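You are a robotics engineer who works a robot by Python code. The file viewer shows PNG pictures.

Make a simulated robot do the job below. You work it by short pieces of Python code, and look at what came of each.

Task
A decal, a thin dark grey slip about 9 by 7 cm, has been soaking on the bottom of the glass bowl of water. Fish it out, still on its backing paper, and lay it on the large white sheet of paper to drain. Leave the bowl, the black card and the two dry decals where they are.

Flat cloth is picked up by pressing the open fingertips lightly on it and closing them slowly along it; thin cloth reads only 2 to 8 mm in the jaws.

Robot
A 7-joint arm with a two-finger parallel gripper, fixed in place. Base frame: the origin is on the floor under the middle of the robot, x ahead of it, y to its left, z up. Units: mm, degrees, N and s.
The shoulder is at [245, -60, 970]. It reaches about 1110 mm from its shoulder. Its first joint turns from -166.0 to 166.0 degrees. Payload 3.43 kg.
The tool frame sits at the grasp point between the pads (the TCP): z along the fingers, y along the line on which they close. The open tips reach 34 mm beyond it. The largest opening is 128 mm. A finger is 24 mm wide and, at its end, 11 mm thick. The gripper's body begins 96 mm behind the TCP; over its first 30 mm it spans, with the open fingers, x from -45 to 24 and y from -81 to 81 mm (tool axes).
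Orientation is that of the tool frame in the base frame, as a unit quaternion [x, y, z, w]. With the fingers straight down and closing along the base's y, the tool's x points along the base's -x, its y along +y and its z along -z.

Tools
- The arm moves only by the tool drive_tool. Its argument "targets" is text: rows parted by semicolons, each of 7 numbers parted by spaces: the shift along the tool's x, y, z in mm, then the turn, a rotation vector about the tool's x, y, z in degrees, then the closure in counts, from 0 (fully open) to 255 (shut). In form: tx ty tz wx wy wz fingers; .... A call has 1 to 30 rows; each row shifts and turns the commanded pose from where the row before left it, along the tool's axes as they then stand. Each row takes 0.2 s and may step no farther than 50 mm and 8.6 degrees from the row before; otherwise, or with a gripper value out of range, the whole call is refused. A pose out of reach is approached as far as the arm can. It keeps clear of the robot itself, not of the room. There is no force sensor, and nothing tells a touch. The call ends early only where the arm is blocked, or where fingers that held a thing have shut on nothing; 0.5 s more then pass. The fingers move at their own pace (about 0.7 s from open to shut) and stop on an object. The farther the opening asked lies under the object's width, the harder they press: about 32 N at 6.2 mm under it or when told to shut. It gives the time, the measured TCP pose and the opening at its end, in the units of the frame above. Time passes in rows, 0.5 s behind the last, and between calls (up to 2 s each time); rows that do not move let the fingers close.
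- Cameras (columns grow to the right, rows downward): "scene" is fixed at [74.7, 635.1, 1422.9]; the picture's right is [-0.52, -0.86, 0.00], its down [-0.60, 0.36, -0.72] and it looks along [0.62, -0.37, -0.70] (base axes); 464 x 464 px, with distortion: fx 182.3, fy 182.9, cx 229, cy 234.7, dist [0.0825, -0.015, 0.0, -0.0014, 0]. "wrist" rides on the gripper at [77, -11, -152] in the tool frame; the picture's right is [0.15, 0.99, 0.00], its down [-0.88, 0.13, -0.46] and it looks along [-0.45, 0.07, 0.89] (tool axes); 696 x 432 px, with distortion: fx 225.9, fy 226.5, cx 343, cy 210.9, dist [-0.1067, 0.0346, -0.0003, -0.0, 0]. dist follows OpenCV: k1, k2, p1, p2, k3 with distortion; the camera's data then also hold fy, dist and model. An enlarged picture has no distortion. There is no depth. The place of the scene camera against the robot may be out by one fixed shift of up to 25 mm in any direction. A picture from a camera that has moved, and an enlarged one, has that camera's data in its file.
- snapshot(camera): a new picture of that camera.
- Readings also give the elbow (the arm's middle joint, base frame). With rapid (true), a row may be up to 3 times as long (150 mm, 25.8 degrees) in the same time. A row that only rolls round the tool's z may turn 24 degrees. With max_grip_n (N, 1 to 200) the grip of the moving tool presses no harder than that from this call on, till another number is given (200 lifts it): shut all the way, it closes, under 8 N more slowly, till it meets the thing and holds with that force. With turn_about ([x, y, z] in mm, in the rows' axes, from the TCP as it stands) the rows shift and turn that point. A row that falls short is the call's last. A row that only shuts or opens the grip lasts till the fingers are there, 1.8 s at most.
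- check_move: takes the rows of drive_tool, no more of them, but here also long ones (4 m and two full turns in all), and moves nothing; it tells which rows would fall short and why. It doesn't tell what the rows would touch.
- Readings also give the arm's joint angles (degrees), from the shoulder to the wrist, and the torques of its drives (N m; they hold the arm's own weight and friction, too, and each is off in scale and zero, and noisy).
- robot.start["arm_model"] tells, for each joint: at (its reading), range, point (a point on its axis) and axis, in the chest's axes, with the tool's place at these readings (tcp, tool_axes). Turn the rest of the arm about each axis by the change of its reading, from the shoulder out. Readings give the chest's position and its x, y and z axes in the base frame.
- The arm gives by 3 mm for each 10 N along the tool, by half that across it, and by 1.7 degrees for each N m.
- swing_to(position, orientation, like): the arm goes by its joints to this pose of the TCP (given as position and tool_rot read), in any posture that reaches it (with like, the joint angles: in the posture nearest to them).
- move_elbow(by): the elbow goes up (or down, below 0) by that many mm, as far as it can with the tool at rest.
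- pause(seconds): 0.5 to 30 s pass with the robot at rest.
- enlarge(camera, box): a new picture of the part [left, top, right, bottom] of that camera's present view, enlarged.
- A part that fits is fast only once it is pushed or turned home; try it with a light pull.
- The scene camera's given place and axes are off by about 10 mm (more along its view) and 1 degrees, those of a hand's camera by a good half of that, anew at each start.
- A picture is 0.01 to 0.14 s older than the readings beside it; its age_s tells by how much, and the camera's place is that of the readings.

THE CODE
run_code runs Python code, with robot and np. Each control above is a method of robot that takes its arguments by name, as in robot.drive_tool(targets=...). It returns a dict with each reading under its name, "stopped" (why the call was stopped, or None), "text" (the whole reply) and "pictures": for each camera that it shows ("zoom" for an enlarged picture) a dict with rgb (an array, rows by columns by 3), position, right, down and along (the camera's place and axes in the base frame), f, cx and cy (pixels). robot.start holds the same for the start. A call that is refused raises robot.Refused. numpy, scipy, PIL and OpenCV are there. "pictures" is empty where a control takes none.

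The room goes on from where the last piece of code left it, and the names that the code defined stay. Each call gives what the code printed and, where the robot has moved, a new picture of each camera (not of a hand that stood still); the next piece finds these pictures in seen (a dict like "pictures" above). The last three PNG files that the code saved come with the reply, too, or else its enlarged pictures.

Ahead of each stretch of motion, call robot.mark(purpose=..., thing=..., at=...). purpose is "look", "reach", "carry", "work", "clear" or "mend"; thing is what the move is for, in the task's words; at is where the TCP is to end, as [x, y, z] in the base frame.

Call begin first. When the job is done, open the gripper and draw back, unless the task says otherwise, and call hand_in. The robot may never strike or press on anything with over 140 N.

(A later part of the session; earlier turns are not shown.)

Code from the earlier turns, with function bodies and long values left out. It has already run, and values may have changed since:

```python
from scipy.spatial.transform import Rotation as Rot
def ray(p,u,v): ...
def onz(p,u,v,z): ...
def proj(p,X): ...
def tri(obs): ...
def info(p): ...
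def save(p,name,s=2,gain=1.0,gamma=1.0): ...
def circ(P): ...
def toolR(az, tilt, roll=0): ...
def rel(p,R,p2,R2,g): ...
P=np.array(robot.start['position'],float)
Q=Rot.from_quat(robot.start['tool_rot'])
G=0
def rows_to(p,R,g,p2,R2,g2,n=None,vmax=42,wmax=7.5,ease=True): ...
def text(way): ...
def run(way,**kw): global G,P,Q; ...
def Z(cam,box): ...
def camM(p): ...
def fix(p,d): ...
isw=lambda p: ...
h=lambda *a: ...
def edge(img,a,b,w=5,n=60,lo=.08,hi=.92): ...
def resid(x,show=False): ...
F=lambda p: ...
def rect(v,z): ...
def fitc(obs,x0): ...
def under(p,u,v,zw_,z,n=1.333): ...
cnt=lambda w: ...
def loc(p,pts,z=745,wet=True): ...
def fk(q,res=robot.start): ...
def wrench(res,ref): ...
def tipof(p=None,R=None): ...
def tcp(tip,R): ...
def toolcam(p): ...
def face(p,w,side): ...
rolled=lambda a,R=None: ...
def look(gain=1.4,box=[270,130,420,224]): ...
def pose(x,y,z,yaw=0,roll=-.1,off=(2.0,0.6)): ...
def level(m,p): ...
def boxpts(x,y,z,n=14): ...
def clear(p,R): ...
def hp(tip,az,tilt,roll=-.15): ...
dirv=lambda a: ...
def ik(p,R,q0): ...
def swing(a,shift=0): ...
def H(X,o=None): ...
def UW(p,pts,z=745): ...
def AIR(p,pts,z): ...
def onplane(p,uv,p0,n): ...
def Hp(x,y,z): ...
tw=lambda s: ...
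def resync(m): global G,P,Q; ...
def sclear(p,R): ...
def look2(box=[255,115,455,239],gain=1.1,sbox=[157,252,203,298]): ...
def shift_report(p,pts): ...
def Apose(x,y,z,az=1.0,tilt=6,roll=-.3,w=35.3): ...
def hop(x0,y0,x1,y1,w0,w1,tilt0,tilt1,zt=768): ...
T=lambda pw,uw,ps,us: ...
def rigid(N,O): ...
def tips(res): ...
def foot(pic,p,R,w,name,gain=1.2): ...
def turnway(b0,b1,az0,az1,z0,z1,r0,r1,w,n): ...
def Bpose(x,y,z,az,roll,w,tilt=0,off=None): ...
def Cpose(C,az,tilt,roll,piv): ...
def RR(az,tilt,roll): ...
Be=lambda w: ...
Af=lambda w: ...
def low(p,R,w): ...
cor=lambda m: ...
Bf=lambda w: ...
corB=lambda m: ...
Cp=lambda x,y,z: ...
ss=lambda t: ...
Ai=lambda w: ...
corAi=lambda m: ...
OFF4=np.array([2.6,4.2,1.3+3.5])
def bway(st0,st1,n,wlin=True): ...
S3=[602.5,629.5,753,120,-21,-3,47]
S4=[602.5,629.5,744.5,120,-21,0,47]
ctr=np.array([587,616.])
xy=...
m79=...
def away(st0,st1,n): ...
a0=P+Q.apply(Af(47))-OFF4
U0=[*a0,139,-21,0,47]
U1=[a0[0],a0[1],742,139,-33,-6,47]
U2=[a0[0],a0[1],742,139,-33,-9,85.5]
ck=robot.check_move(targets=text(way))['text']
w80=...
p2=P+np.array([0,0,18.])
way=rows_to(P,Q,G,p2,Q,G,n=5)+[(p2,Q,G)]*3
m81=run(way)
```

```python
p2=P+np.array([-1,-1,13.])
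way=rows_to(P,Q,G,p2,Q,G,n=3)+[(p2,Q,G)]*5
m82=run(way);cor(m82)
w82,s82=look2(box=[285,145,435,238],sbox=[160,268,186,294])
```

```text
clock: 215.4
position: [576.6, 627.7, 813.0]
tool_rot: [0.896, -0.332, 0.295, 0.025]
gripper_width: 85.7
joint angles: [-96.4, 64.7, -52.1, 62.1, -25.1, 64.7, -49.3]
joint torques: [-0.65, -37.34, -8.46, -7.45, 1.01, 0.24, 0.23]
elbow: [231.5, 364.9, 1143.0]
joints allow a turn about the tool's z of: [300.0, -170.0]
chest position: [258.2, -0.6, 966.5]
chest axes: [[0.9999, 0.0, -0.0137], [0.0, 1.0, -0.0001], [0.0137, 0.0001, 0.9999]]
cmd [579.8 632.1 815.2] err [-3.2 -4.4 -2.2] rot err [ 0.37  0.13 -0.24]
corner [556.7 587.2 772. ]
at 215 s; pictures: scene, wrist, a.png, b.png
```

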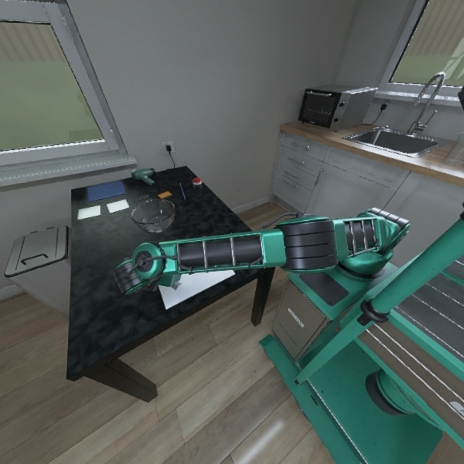

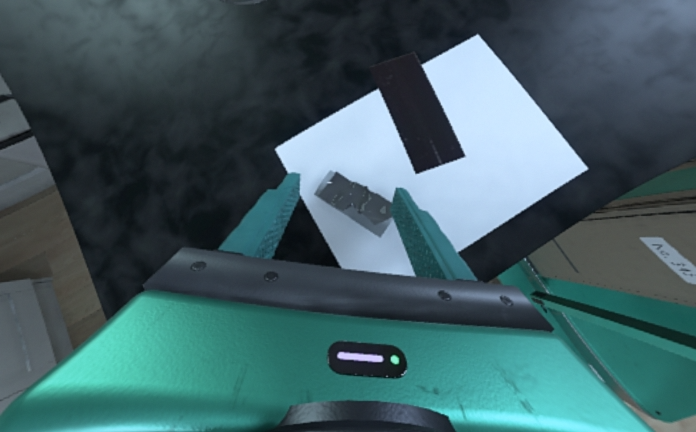

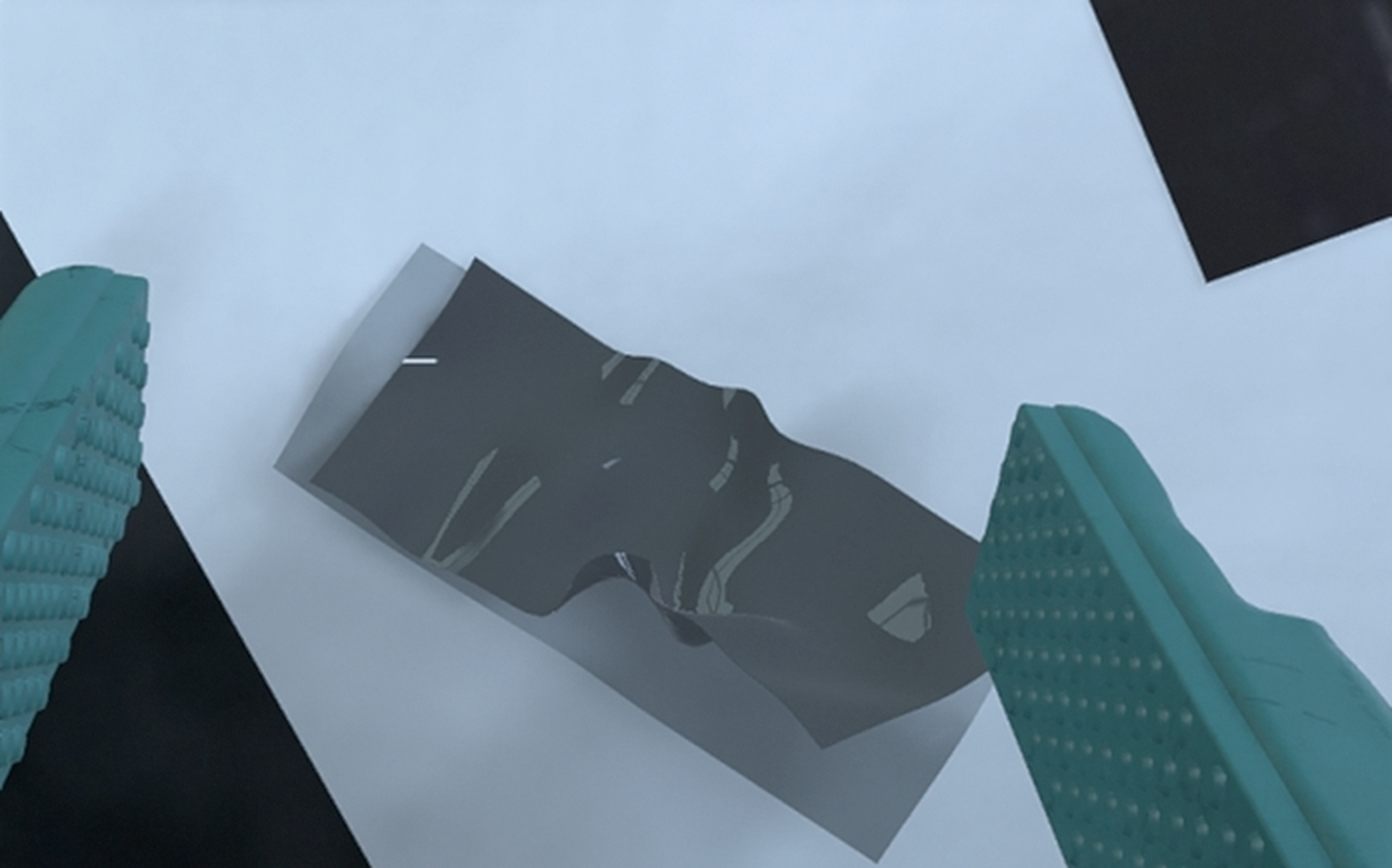

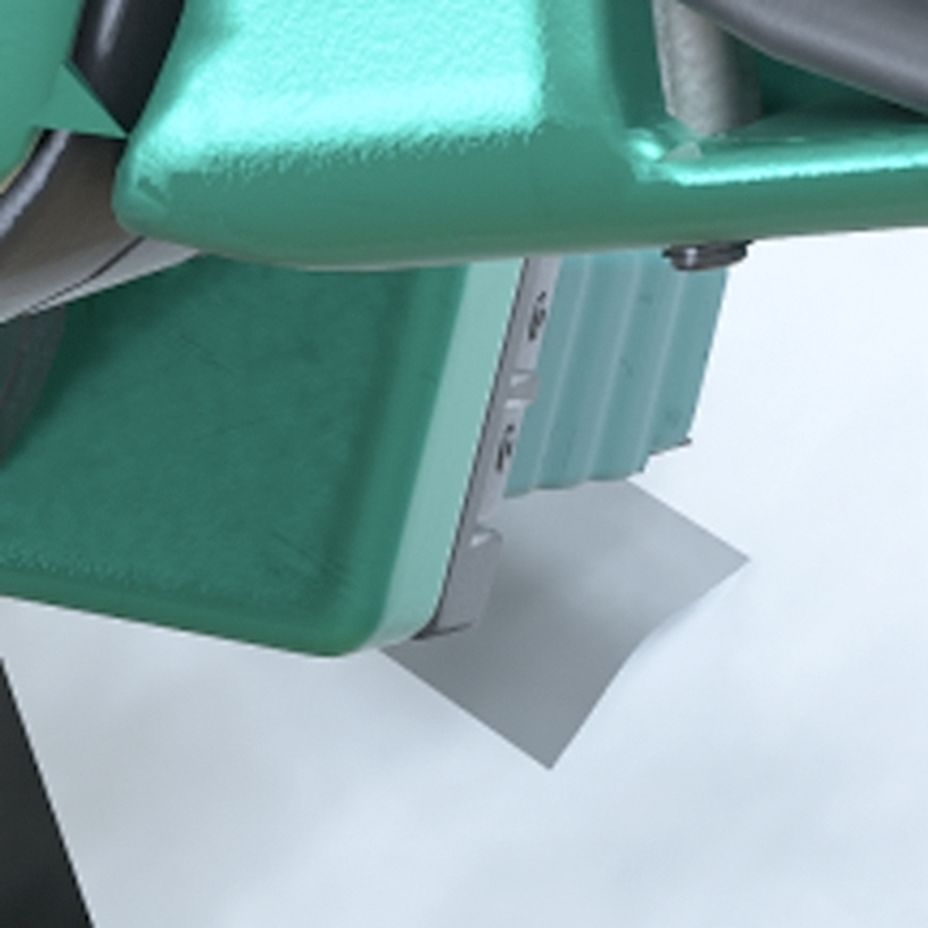

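```python
a1=P+Q.apply(Af(85.5))-OFF4
U3=[*a1,139,-33,-9,85.5]
U4=[557.5,588.5,745,138,-33,-8,85.5]
way=away(U3,U4,8)
robot.mark(purpose='mend',thing='decal',at=list(map(float,way[-1][0])))
m83=run(way);cor(m83)
w83,s83=look2(box=[285,145,435,238],sbox=[160,268,186,294])
Bi=lambda w:np.array([-12.5,-(w/2+1),33.5])
corBi=lambda m:(np.array(m['position'])+Rot.from_quat(m['tool_rot']).apply(Bi(m['gripper_width'])))
print(corBi(m83),proj(F(w83),corBi(m83))*2)
```

```text
clock: 217.3
position: [579.4, 627.3, 785.5]
tool_rot: [0.892, -0.344, 0.293, 0.033]
gripper_width: 85.7
joint angles: [-94.8, 66.8, -49.9, 60.4, -24.2, 65.3, -47.7]
joint torques: [-0.04, -37.55, -8.35, -8.0, 0.99, 0.11, 0.25]
elbow: [240.9, 373.9, 1124.5]
joints allow a turn about the tool's z of: [300.0, -170.0]
chest position: [258.2, -0.6, 966.5]
chest axes: [[0.9999, 0.0, -0.0137], [0.0, 1.0, -0.0001], [0.0137, 0.0001, 0.9999]]
cmd [581.7 633.  786.5] err [-2.3 -5.7 -1. ] rot err [0.55 0.2  0.33]
corner [558.1 587.1 744.9]
[616.46694011 659.39165583 757.2601332 ] [[136.09007886 494.36484579]]
at 217 s; pictures: scene, wrist, a.png, b.png
```

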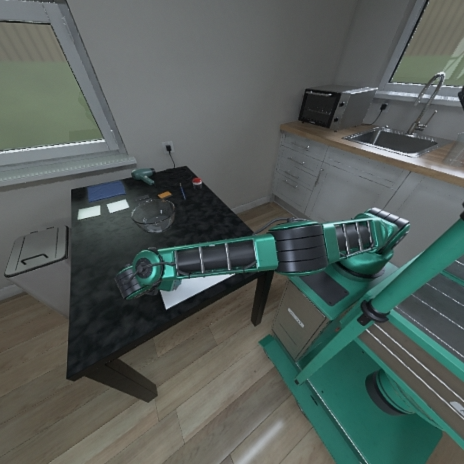

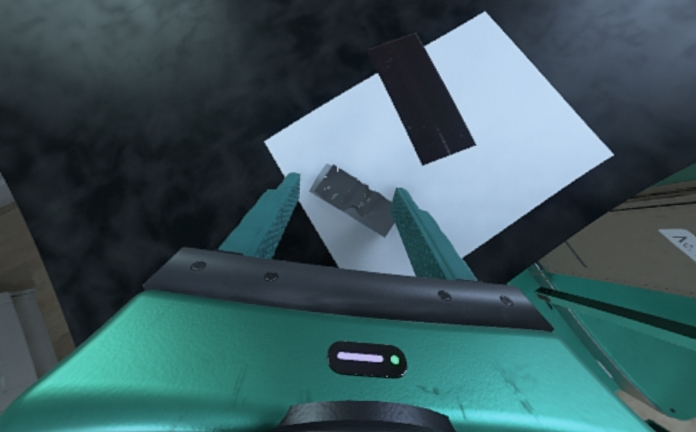

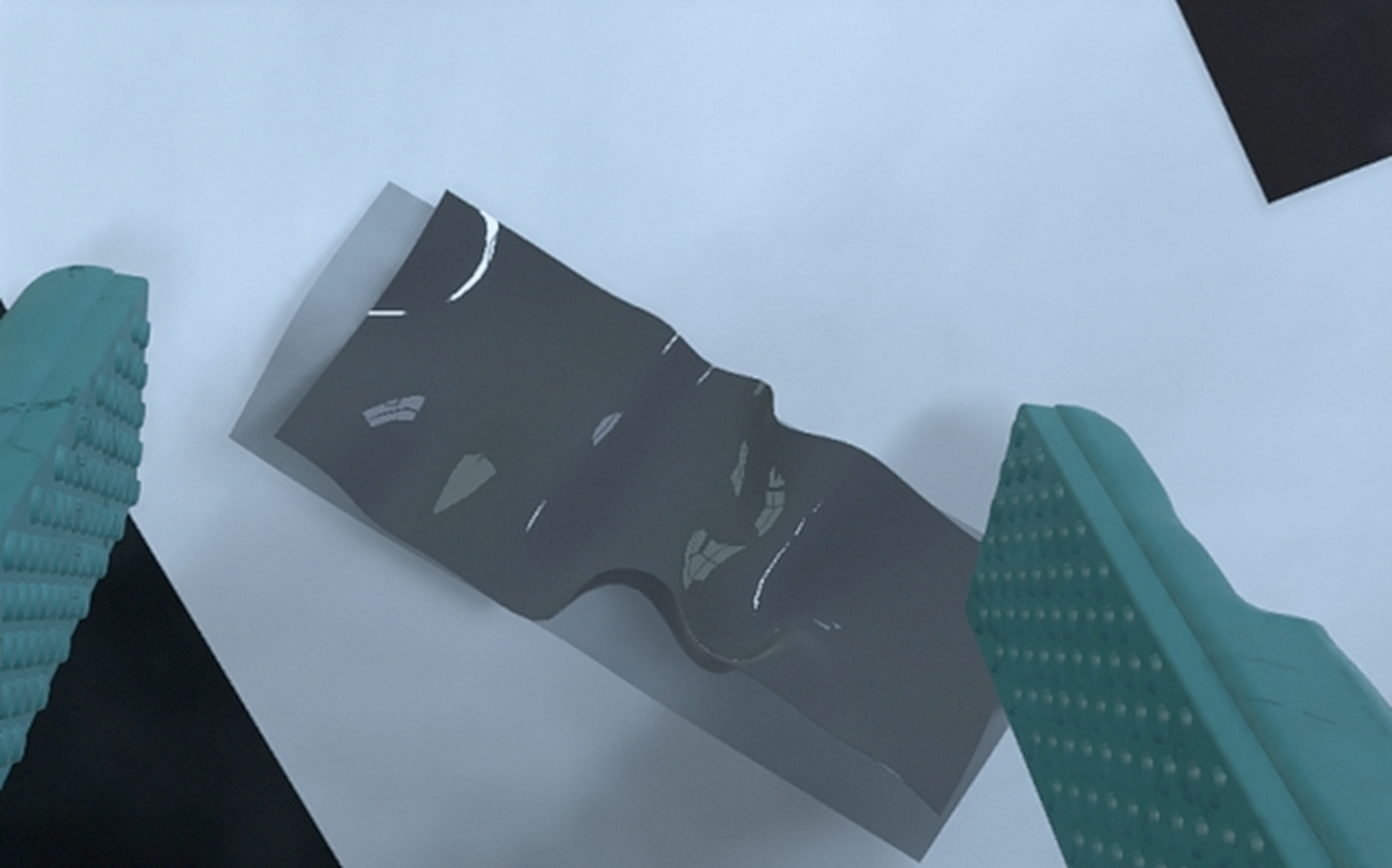

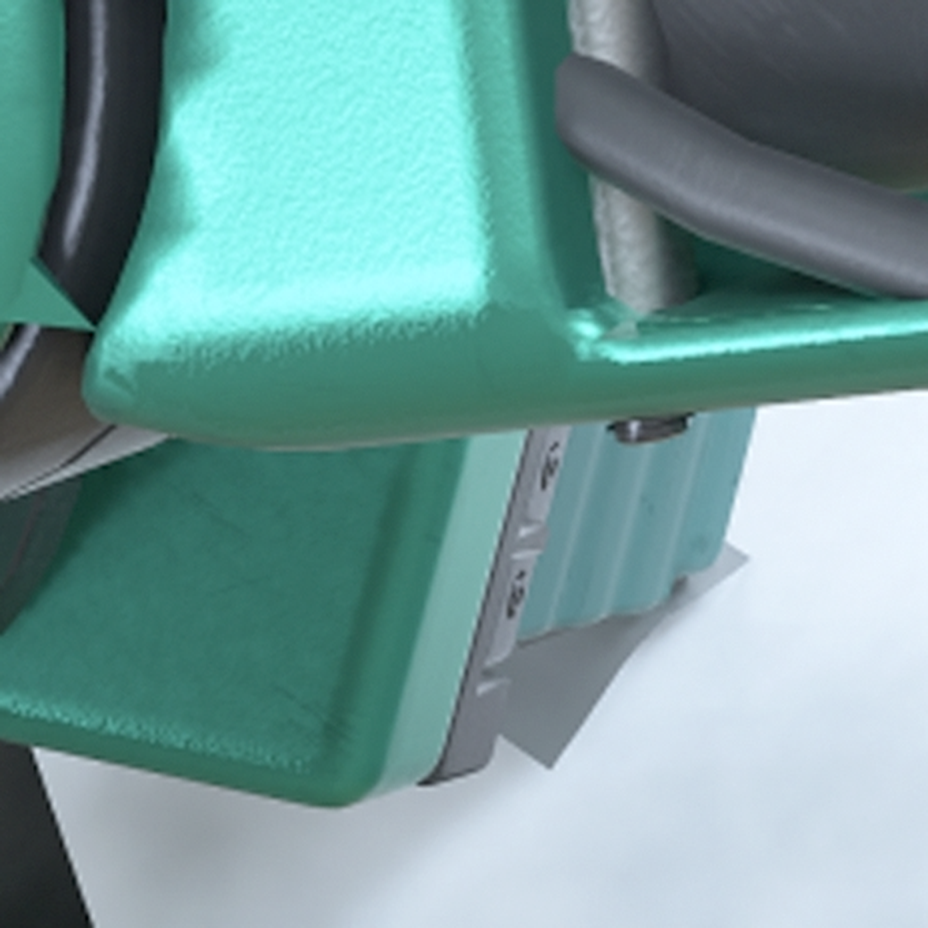

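```python
for z in (743,746,750): print(z,AIR(w83,[(275,436),(446,189),(229,437),(389,180),(920,863),(940,816)],z)[:,:2].round(1).tolist())
FR=AIR(w83,[(275,436)],747)[0]
ax=dirv(27);tgt=FR-2.0*ax-2.0*dirv(117);print('target',tgt)
Anow=np.array(m83['position'])+Rot.from_quat(m83['tool_rot']).apply(Af(85.7))-[0,0,3.5]
from scipy.optimize import least_squares
def solveAB(Axyz,Bxyz,tilt):
    def f(v):
        R=RR(v[0],tilt,v[1]);return np.array(Axyz)+[0,0,3.5]+R.apply(Bi(v[2])-Af(v[2]))-Bxyz
    return least_squares(f,[138,-4,70]).x
v=solveAB([558,588,745.5],[tgt[0],tgt[1],754],-33);print(v)
```

```text
743 [[618.0, 645.0], [631.0, 614.6], [620.7, 649.3], [635.4, 619.3], [542.4, 612.5], [545.3, 608.1]]
746 [[617.1, 644.9], [630.0, 614.9], [619.8, 649.1], [634.3, 619.5], [542.5, 612.8], [545.4, 608.5]]
750 [[615.9, 644.7], [628.6, 615.3], [618.6, 648.8], [632.8, 619.8], [542.8, 613.3], [545.6, 609.0]]
target [615.95905101 642.12360311 747.        ]
[130.081385    -7.1953744   71.82443512]
at 217 s; pictures: none, as the robot has not moved
```

```python
U5=[558,589,745.5,130,-33,-7,72]
way=away(U4,U5,4)+away(U5,U5,2)
robot.mark(purpose='mend',thing='decal',at=list(map(float,way[-1][0])))
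m84=run(way);cor(m84)
w84,s84=look2(box=[285,145,435,238],sbox=[160,268,186,294])
bi=corBi(m84);print(bi,(proj(F(w84),[bi,[bi[0],bi[1],747],[bi[0],bi[1],742]])*2).round())
```

```text
clock: 218.6
position: [580.2, 622.0, 784.1]
tool_rot: [0.866, -0.404, 0.287, 0.063]
gripper_width: 71.7
joint angles: [-90.5, 67.1, -44.1, 55.3, -22.0, 73.3, -42.6]
joint torques: [-0.1, -38.45, -6.9, -8.67, 0.78, 0.41, 0.2]
elbow: [269.5, 373.4, 1122.1]
joints allow a turn about the tool's z of: [310.0, -180.0]
chest position: [258.2, -0.5, 966.5]
chest axes: [[0.9999, 0.0, -0.0137], [0.0, 1.0, -0.0001], [0.0137, 0.0001, 0.9999]]
cmd [583.3 625.9 785.5] err [-3.1 -3.9 -1.4] rot err [0.44 0.36 0.13]
corner [558.1 589.4 745.2]
[615.92783314 643.39156387 754.06093486] [[193. 510.]
 [207. 522.]
 [217. 530.]]
at 219 s; pictures: scene, wrist, a.png, b.png
```

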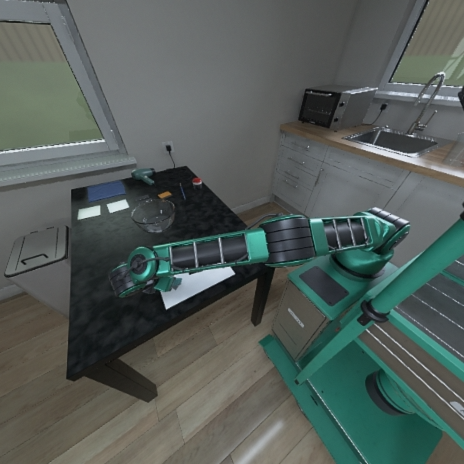

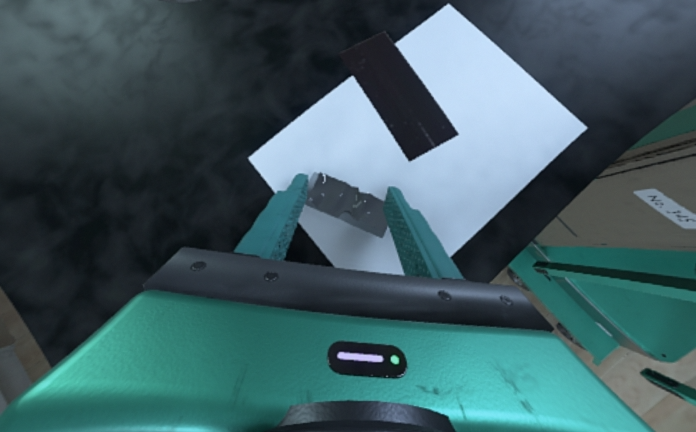

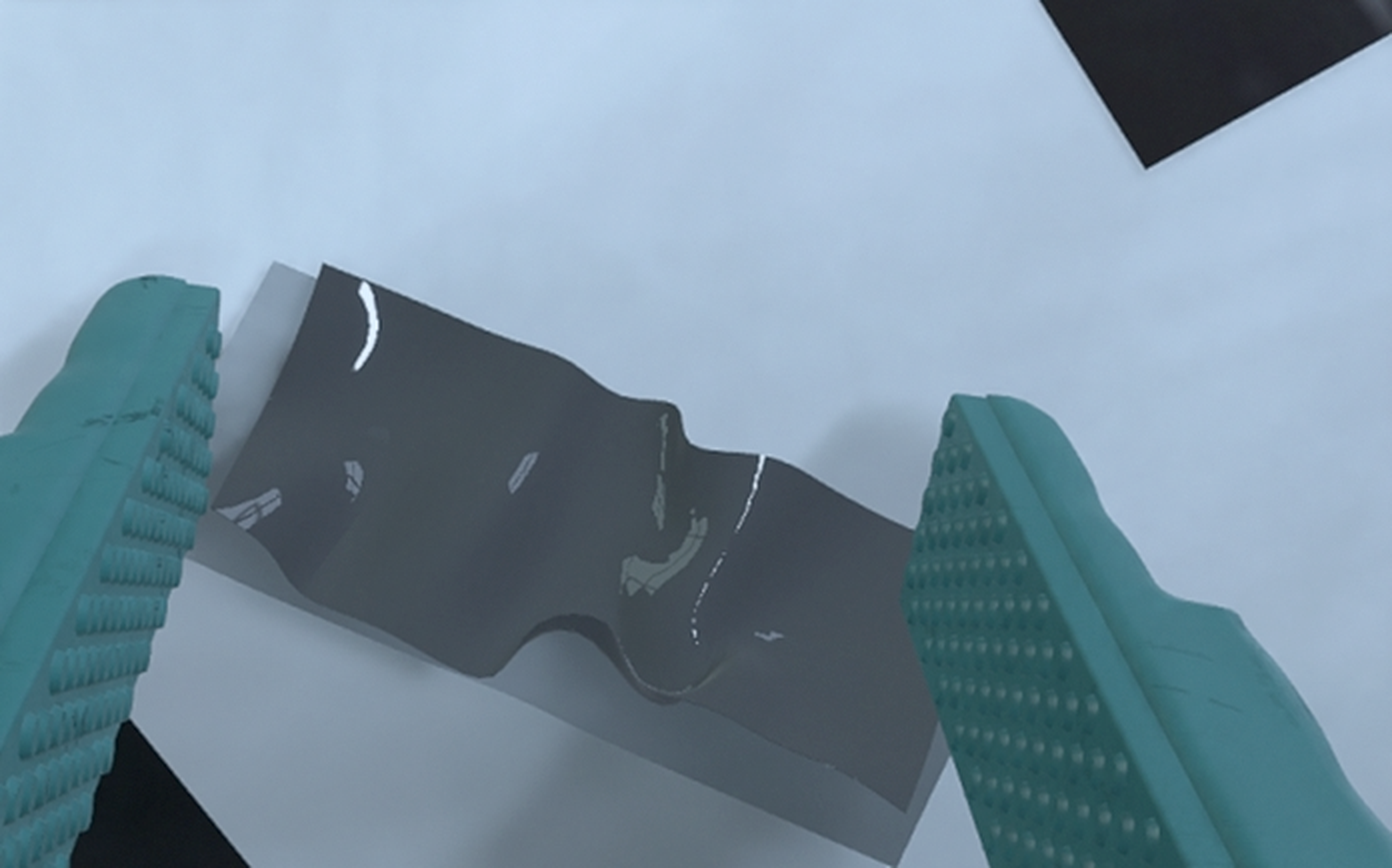

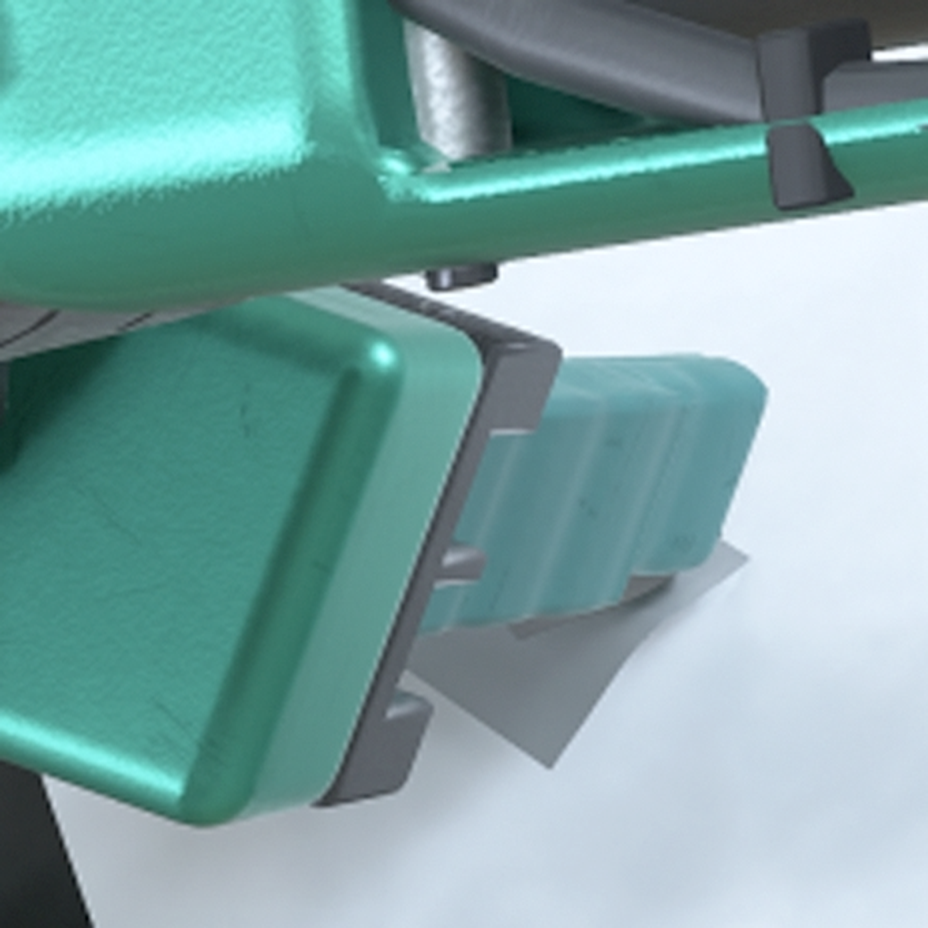

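```python
a=Z('wrist',[295,186,327,206]); save(a,'a.png',2,1.6,.8)
for z in (743,746,750,753): print(z,AIR(w84,[(213,508),(304,597),(495,677),(185,555)],z)[:,:2].round(1).tolist())
print(tri([(F(w83),*h(275,436)),(F(w84),*h(213,508))]))
print(tri([(F(w83),*h(446,189)),(F(w84),*h(323,263))]))
print(tri([(F(w83),*h(389,180)),(F(w84),*h(275,261))]))
R=Rot.from_quat(m84['tool_rot']);p=np.array(m84['position']);w=m84['gripper_width']
print((proj(F(a),[p+R.apply([x,-w/2-y,z]) for x,y,z in [(-12.5,1,33.5),(-12,0,34),(-12,0,30),(-8,0,34)]])*2).round())
```

```text
743 [[617.9, 642.1], [603.9, 640.9], [584.0, 631.2], [615.9, 647.7]]
746 [[617.0, 642.0], [603.3, 640.9], [583.6, 631.2], [615.1, 647.5]]
750 [[615.9, 641.9], [602.5, 640.7], [583.2, 631.3], [614.0, 647.3]]
753 [[615.1, 641.8], [601.8, 640.6], [582.8, 631.3], [613.2, 647.1]]
(array([597.58115381, 640.65344078, 814.01318339]), [np.float64(1.2516813602696861), np.float64(1.2516813602698784)])
(array([617.76564272, 618.60632473, 780.85877098]), [np.float64(0.41839515019442514), np.float64(0.4183951501944373)])
(array([618.0450152 , 622.68926116, 789.20615004]), [np.float64(0.017682467283945093), np.float64(0.01768246728398475)])
[[597. 494.]
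 [619. 484.]
 [607. 515.]
 [624. 414.]]
at 219 s; pictures: a.png
```

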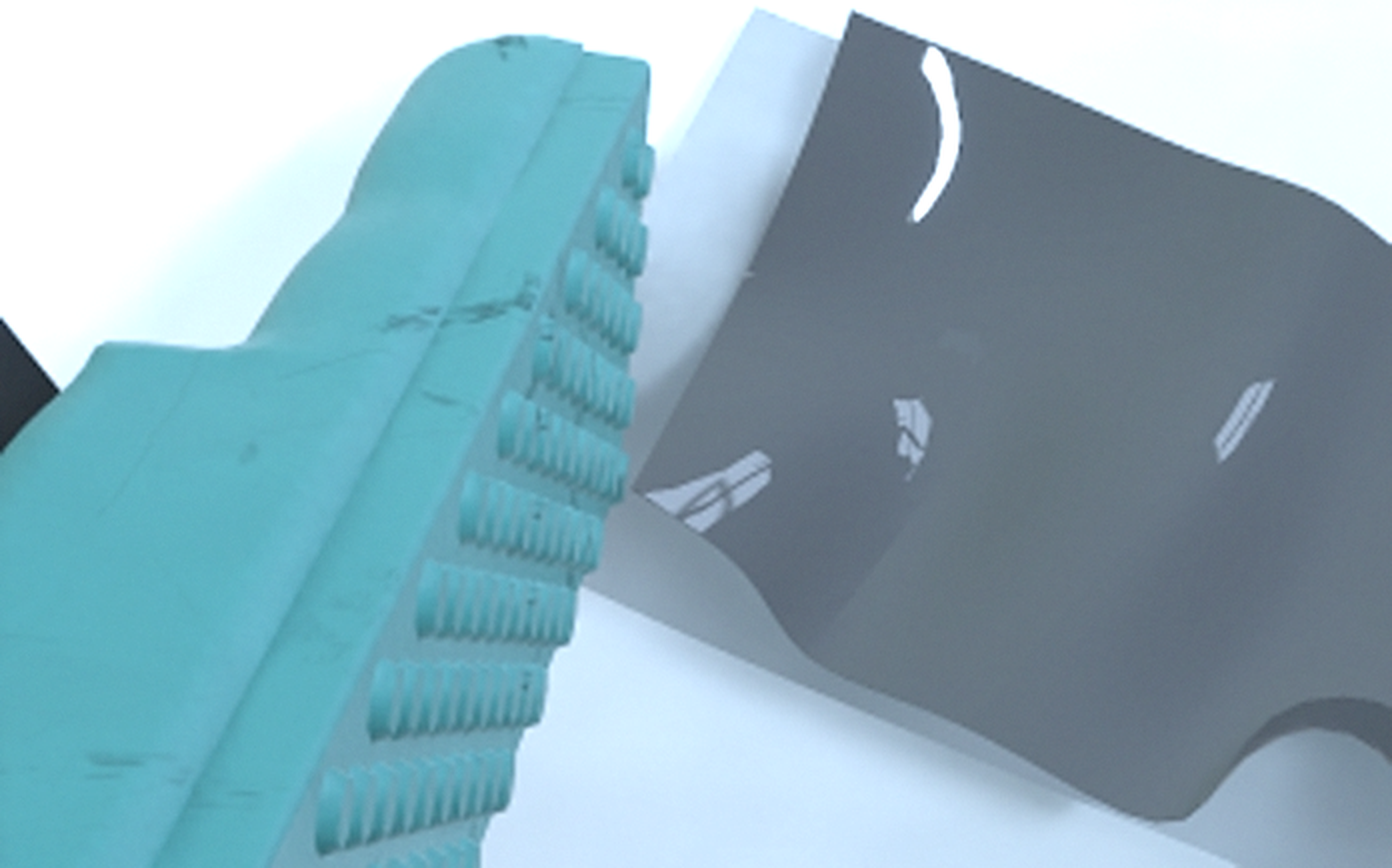

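```python
def iway(st0,st1,n):
    st0=np.array(st0,float);st1=np.array(st1,float);out=[]
    for t in np.linspace(0,1,n+1)[1:]:
        x,y,z,az,tl,rl,w=st0+(st1-st0)*ss(t);w=st0[6]+(st1[6]-st0[6])*t
        R=RR(az,tl,rl);out.append((np.array([x,y,z])+OFF5-R.apply(Bi(w)),R,cnt(w)))
    return out
OFF5=P+Q.apply(Bi(72))-bi;print(OFF5)
V0=[*bi,130,-33,-7,72]
V1=[614.2,640.6,752.5,130,-33,-5,72]
V2=[615,642.5,741.5,130,-33,3.5,72]
way=iway(V0,V1,3)+iway(V1,V2,6)
robot.mark(purpose='mend',thing='decal',at=list(map(float,way[-1][0])))
m85=run(way);cor(m85);print(corBi(m85))
w85,s85=look2(box=[285,145,435,238],sbox=[160,268,186,294])
a=Z('wrist',[295,186,327,206]); save(a,'b.png',2,1.6,.8)
```

```text
[2.90138653 3.92084591 1.00405041]
clock: 220.9
position: [582.4, 626.8, 778.7]
tool_rot: [0.868, -0.407, 0.248, 0.143]
gripper_width: 71.7
joint angles: [-79.9, 72.1, -30.2, 37.4, -20.2, 91.1, -44.3]
joint torques: [0.11, -40.72, -4.16, -9.44, 0.49, 0.47, 0.15]
elbow: [345.6, 373.1, 1073.8]
joints allow a turn about the tool's z of: [280.0, -150.0]
chest position: [258.2, -0.5, 966.5]
chest axes: [[0.9999, 0.0, -0.0137], [0.0, 1.0, -0.0001], [0.0137, 0.0001, 0.9999]]
cmd [585.9 630.5 779.5] err [-3.5 -3.7 -0.8] rot err [0.52 0.12 0.4 ]
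corner [554.2 592.2 746.7]
[614.70621283 642.8222267  742.14840134]
at 221 s; pictures: scene, wrist, a.png, b.png
```

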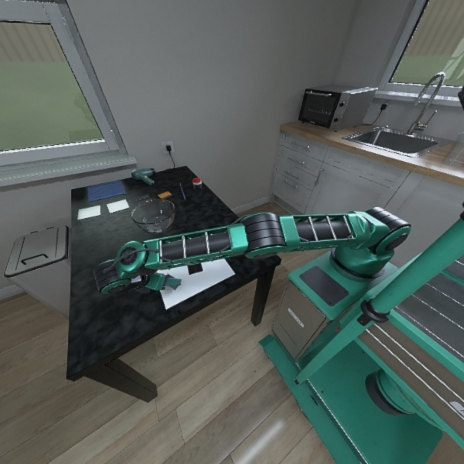

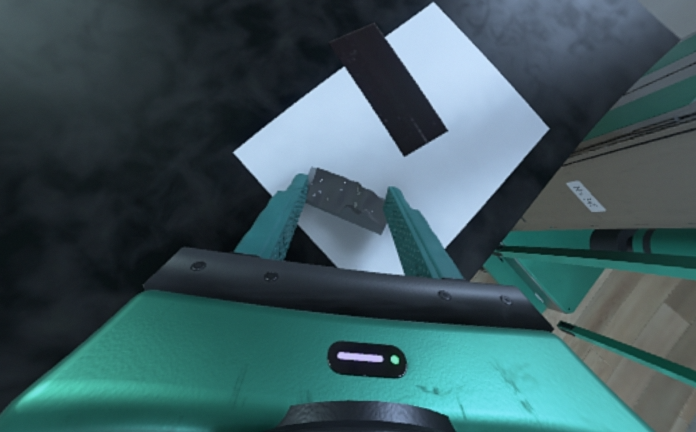

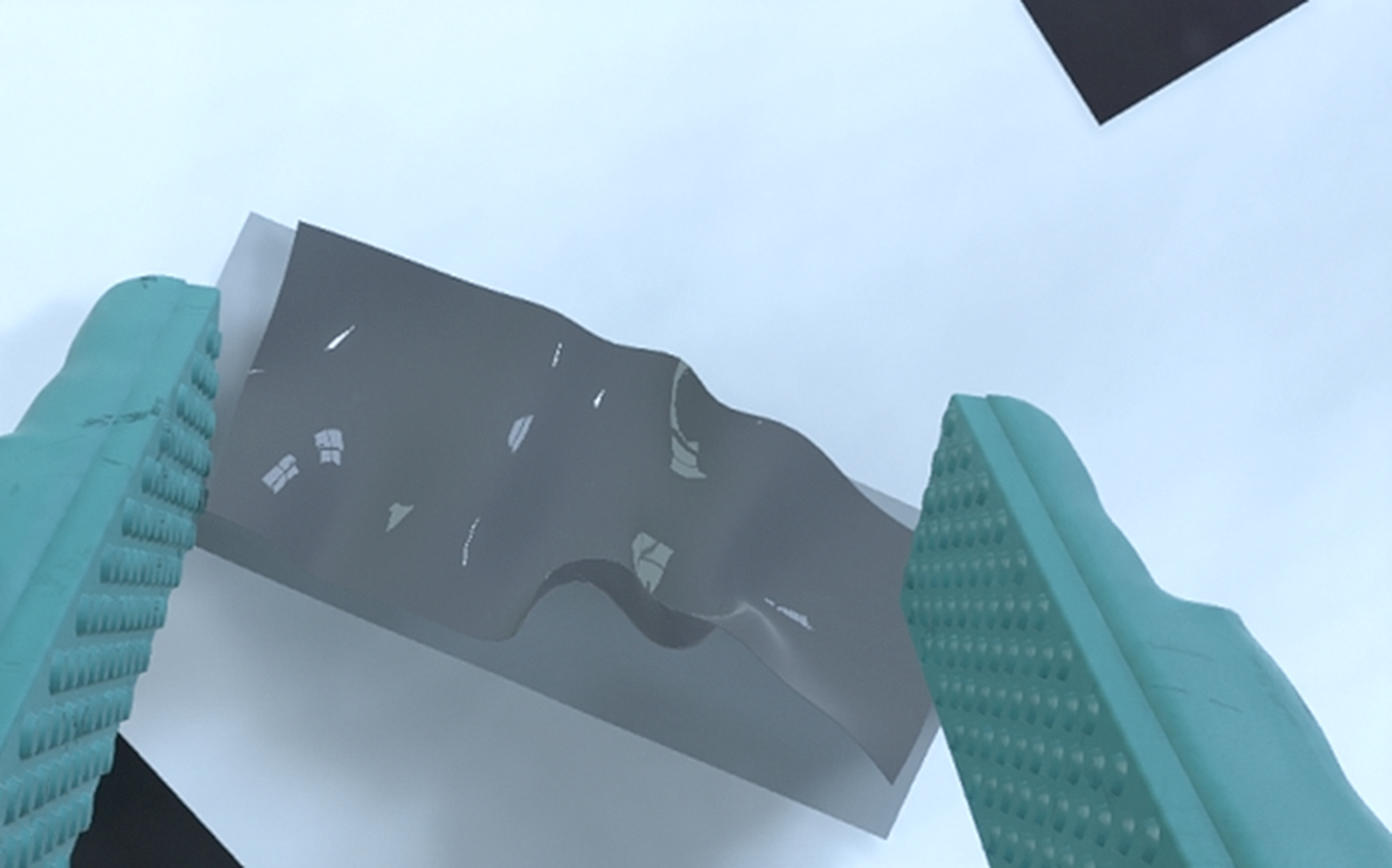

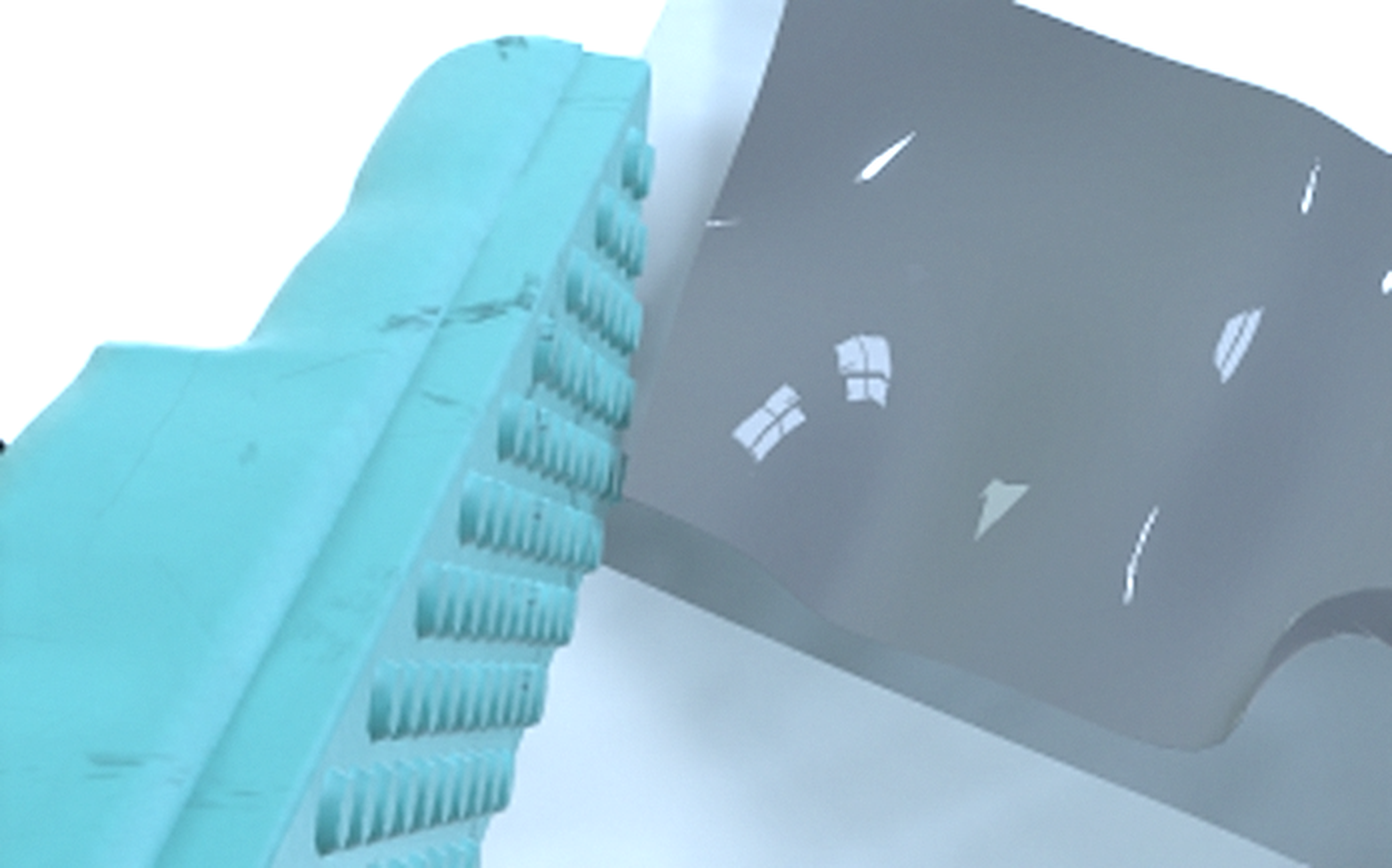

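```python
V3=[615,642.5,741,130,-33,3.5,82.5]
way=iway(V2,V3,3)+iway(V3,V3,1)
robot.mark(purpose='clear',thing='decal',at=list(map(float,way[-1][0])))
m86=run(way);cor(m86);print(corBi(m86))
w86,s86=look2(box=[285,145,435,238],sbox=[160,268,186,294])
a=Z('wrist',[290,186,322,206]); save(a,'c.png',2,1.6,.8)
```

```text
clock: 222.3
position: [578.4, 623.1, 778.5]
tool_rot: [0.868, -0.407, 0.248, 0.141]
gripper_width: 82.6
joint angles: [-80.8, 71.0, -31.0, 40.1, -20.7, 89.6, -43.8]
joint torques: [-0.67, -39.8, -3.83, -8.5, 0.21, 0.32, 0.2]
elbow: [338.5, 370.0, 1083.9]
joints allow a turn about the tool's z of: [280.0, -160.0]
chest position: [258.2, -0.6, 966.5]
chest axes: [[0.9999, 0.0, -0.0136], [0.0, 1.0, 0.0], [0.0136, 0.0, 0.9999]]
cmd [581.8 627.2 779.3] err [-3.4 -4.1 -0.8] rot err [0.72 0.02 0.46]
corner [546.  585.1 746.6]
[614.97954797 642.70954623 741.8231358 ]
at 223 s; pictures: scene, wrist, a.png, b.png, c.png
```

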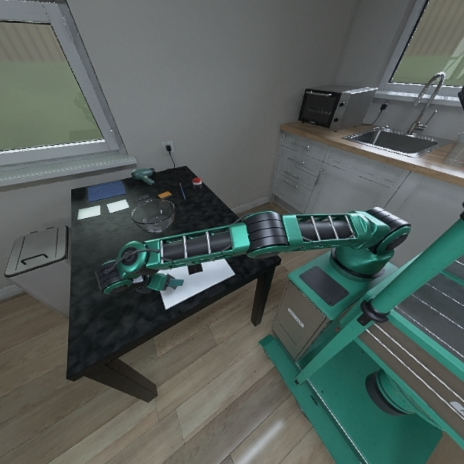

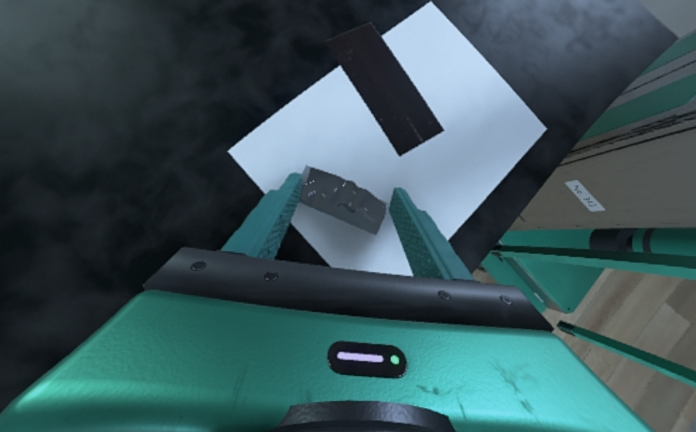

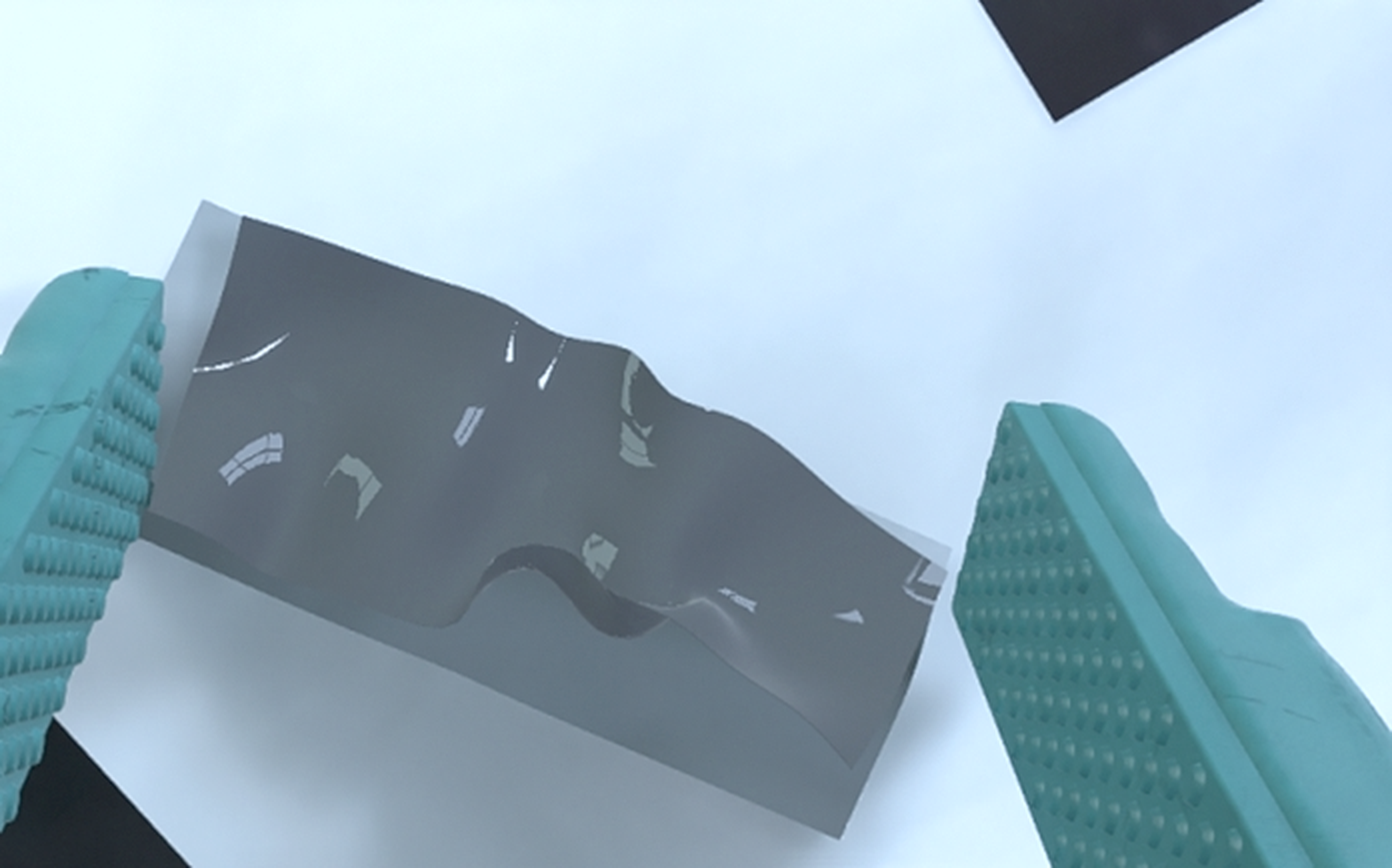

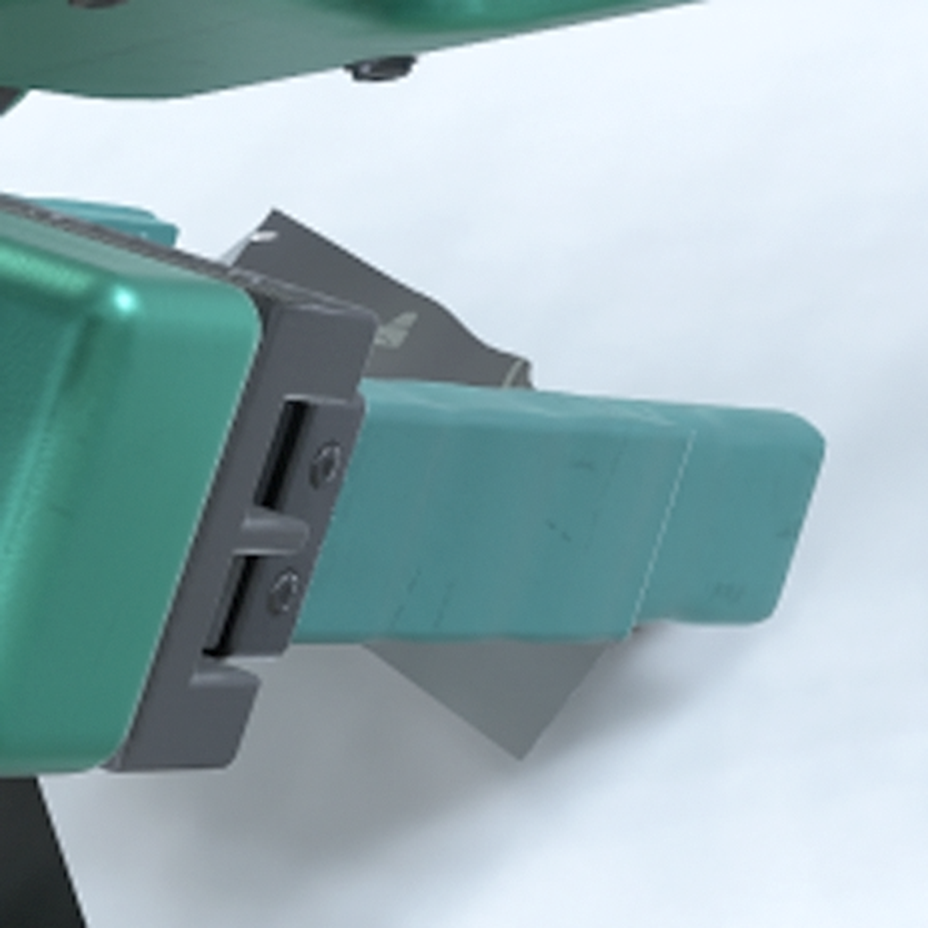

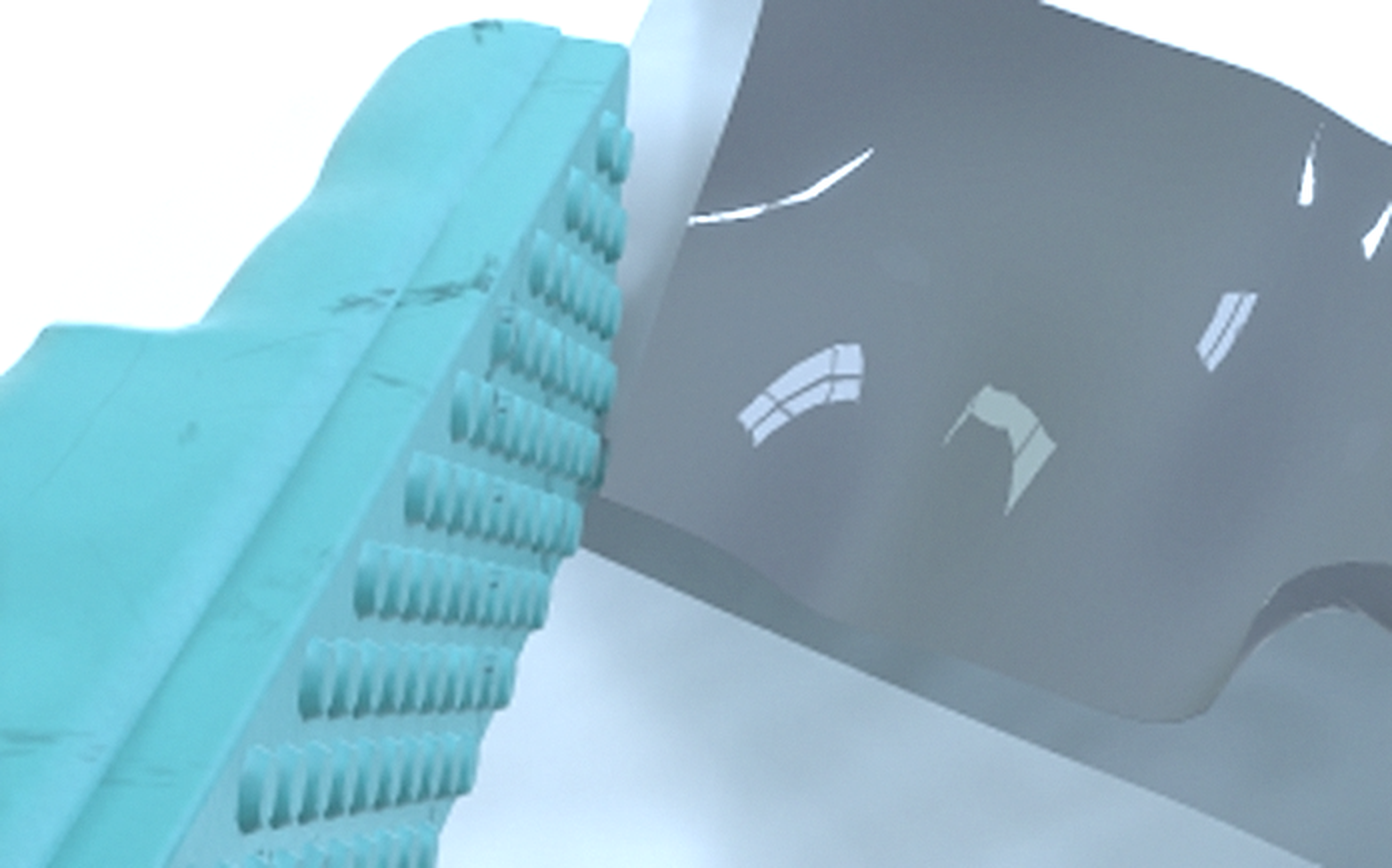

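```python
V4=[615,642.5,741,130,-33,3.5,93]
V5=[615.5,643,765,130,-33,3.5,93]
way=iway(V3,V4,3)+iway(V4,V5,9)+iway(V5,V5,2)
robot.mark(purpose='clear',thing='decal',at=list(map(float,way[-1][0])))
m87=run(way);cor(m87);print(corBi(m87))
w87,s87=look2(box=[275,145,425,238],sbox=[160,268,186,294])
```

```text
clock: 225.4
position: [575.0, 620.1, 802.2]
tool_rot: [0.867, -0.408, 0.248, 0.145]
gripper_width: 92.7
joint angles: [-81.1, 69.1, -31.0, 40.9, -21.1, 91.0, -43.9]
joint torques: [-0.29, -39.91, -4.11, -10.18, 0.47, 0.48, 0.2]
elbow: [336.0, 370.7, 1101.3]
joints allow a turn about the tool's z of: [290.0, -160.0]
chest position: [258.3, -0.6, 966.5]
chest axes: [[0.9999, 0.0, -0.0137], [0.0, 1.0, -0.0001], [0.0137, 0.0001, 0.9999]]
cmd [578.2 624.4 803.6] err [-3.2 -4.3 -1.4] rot err [0.28 0.22 0.49]
corner [538.4 578.9 770.9]
[615.50961065 642.45400597 765.05444357]
at 225 s; pictures: scene, wrist, a.png, b.png
```

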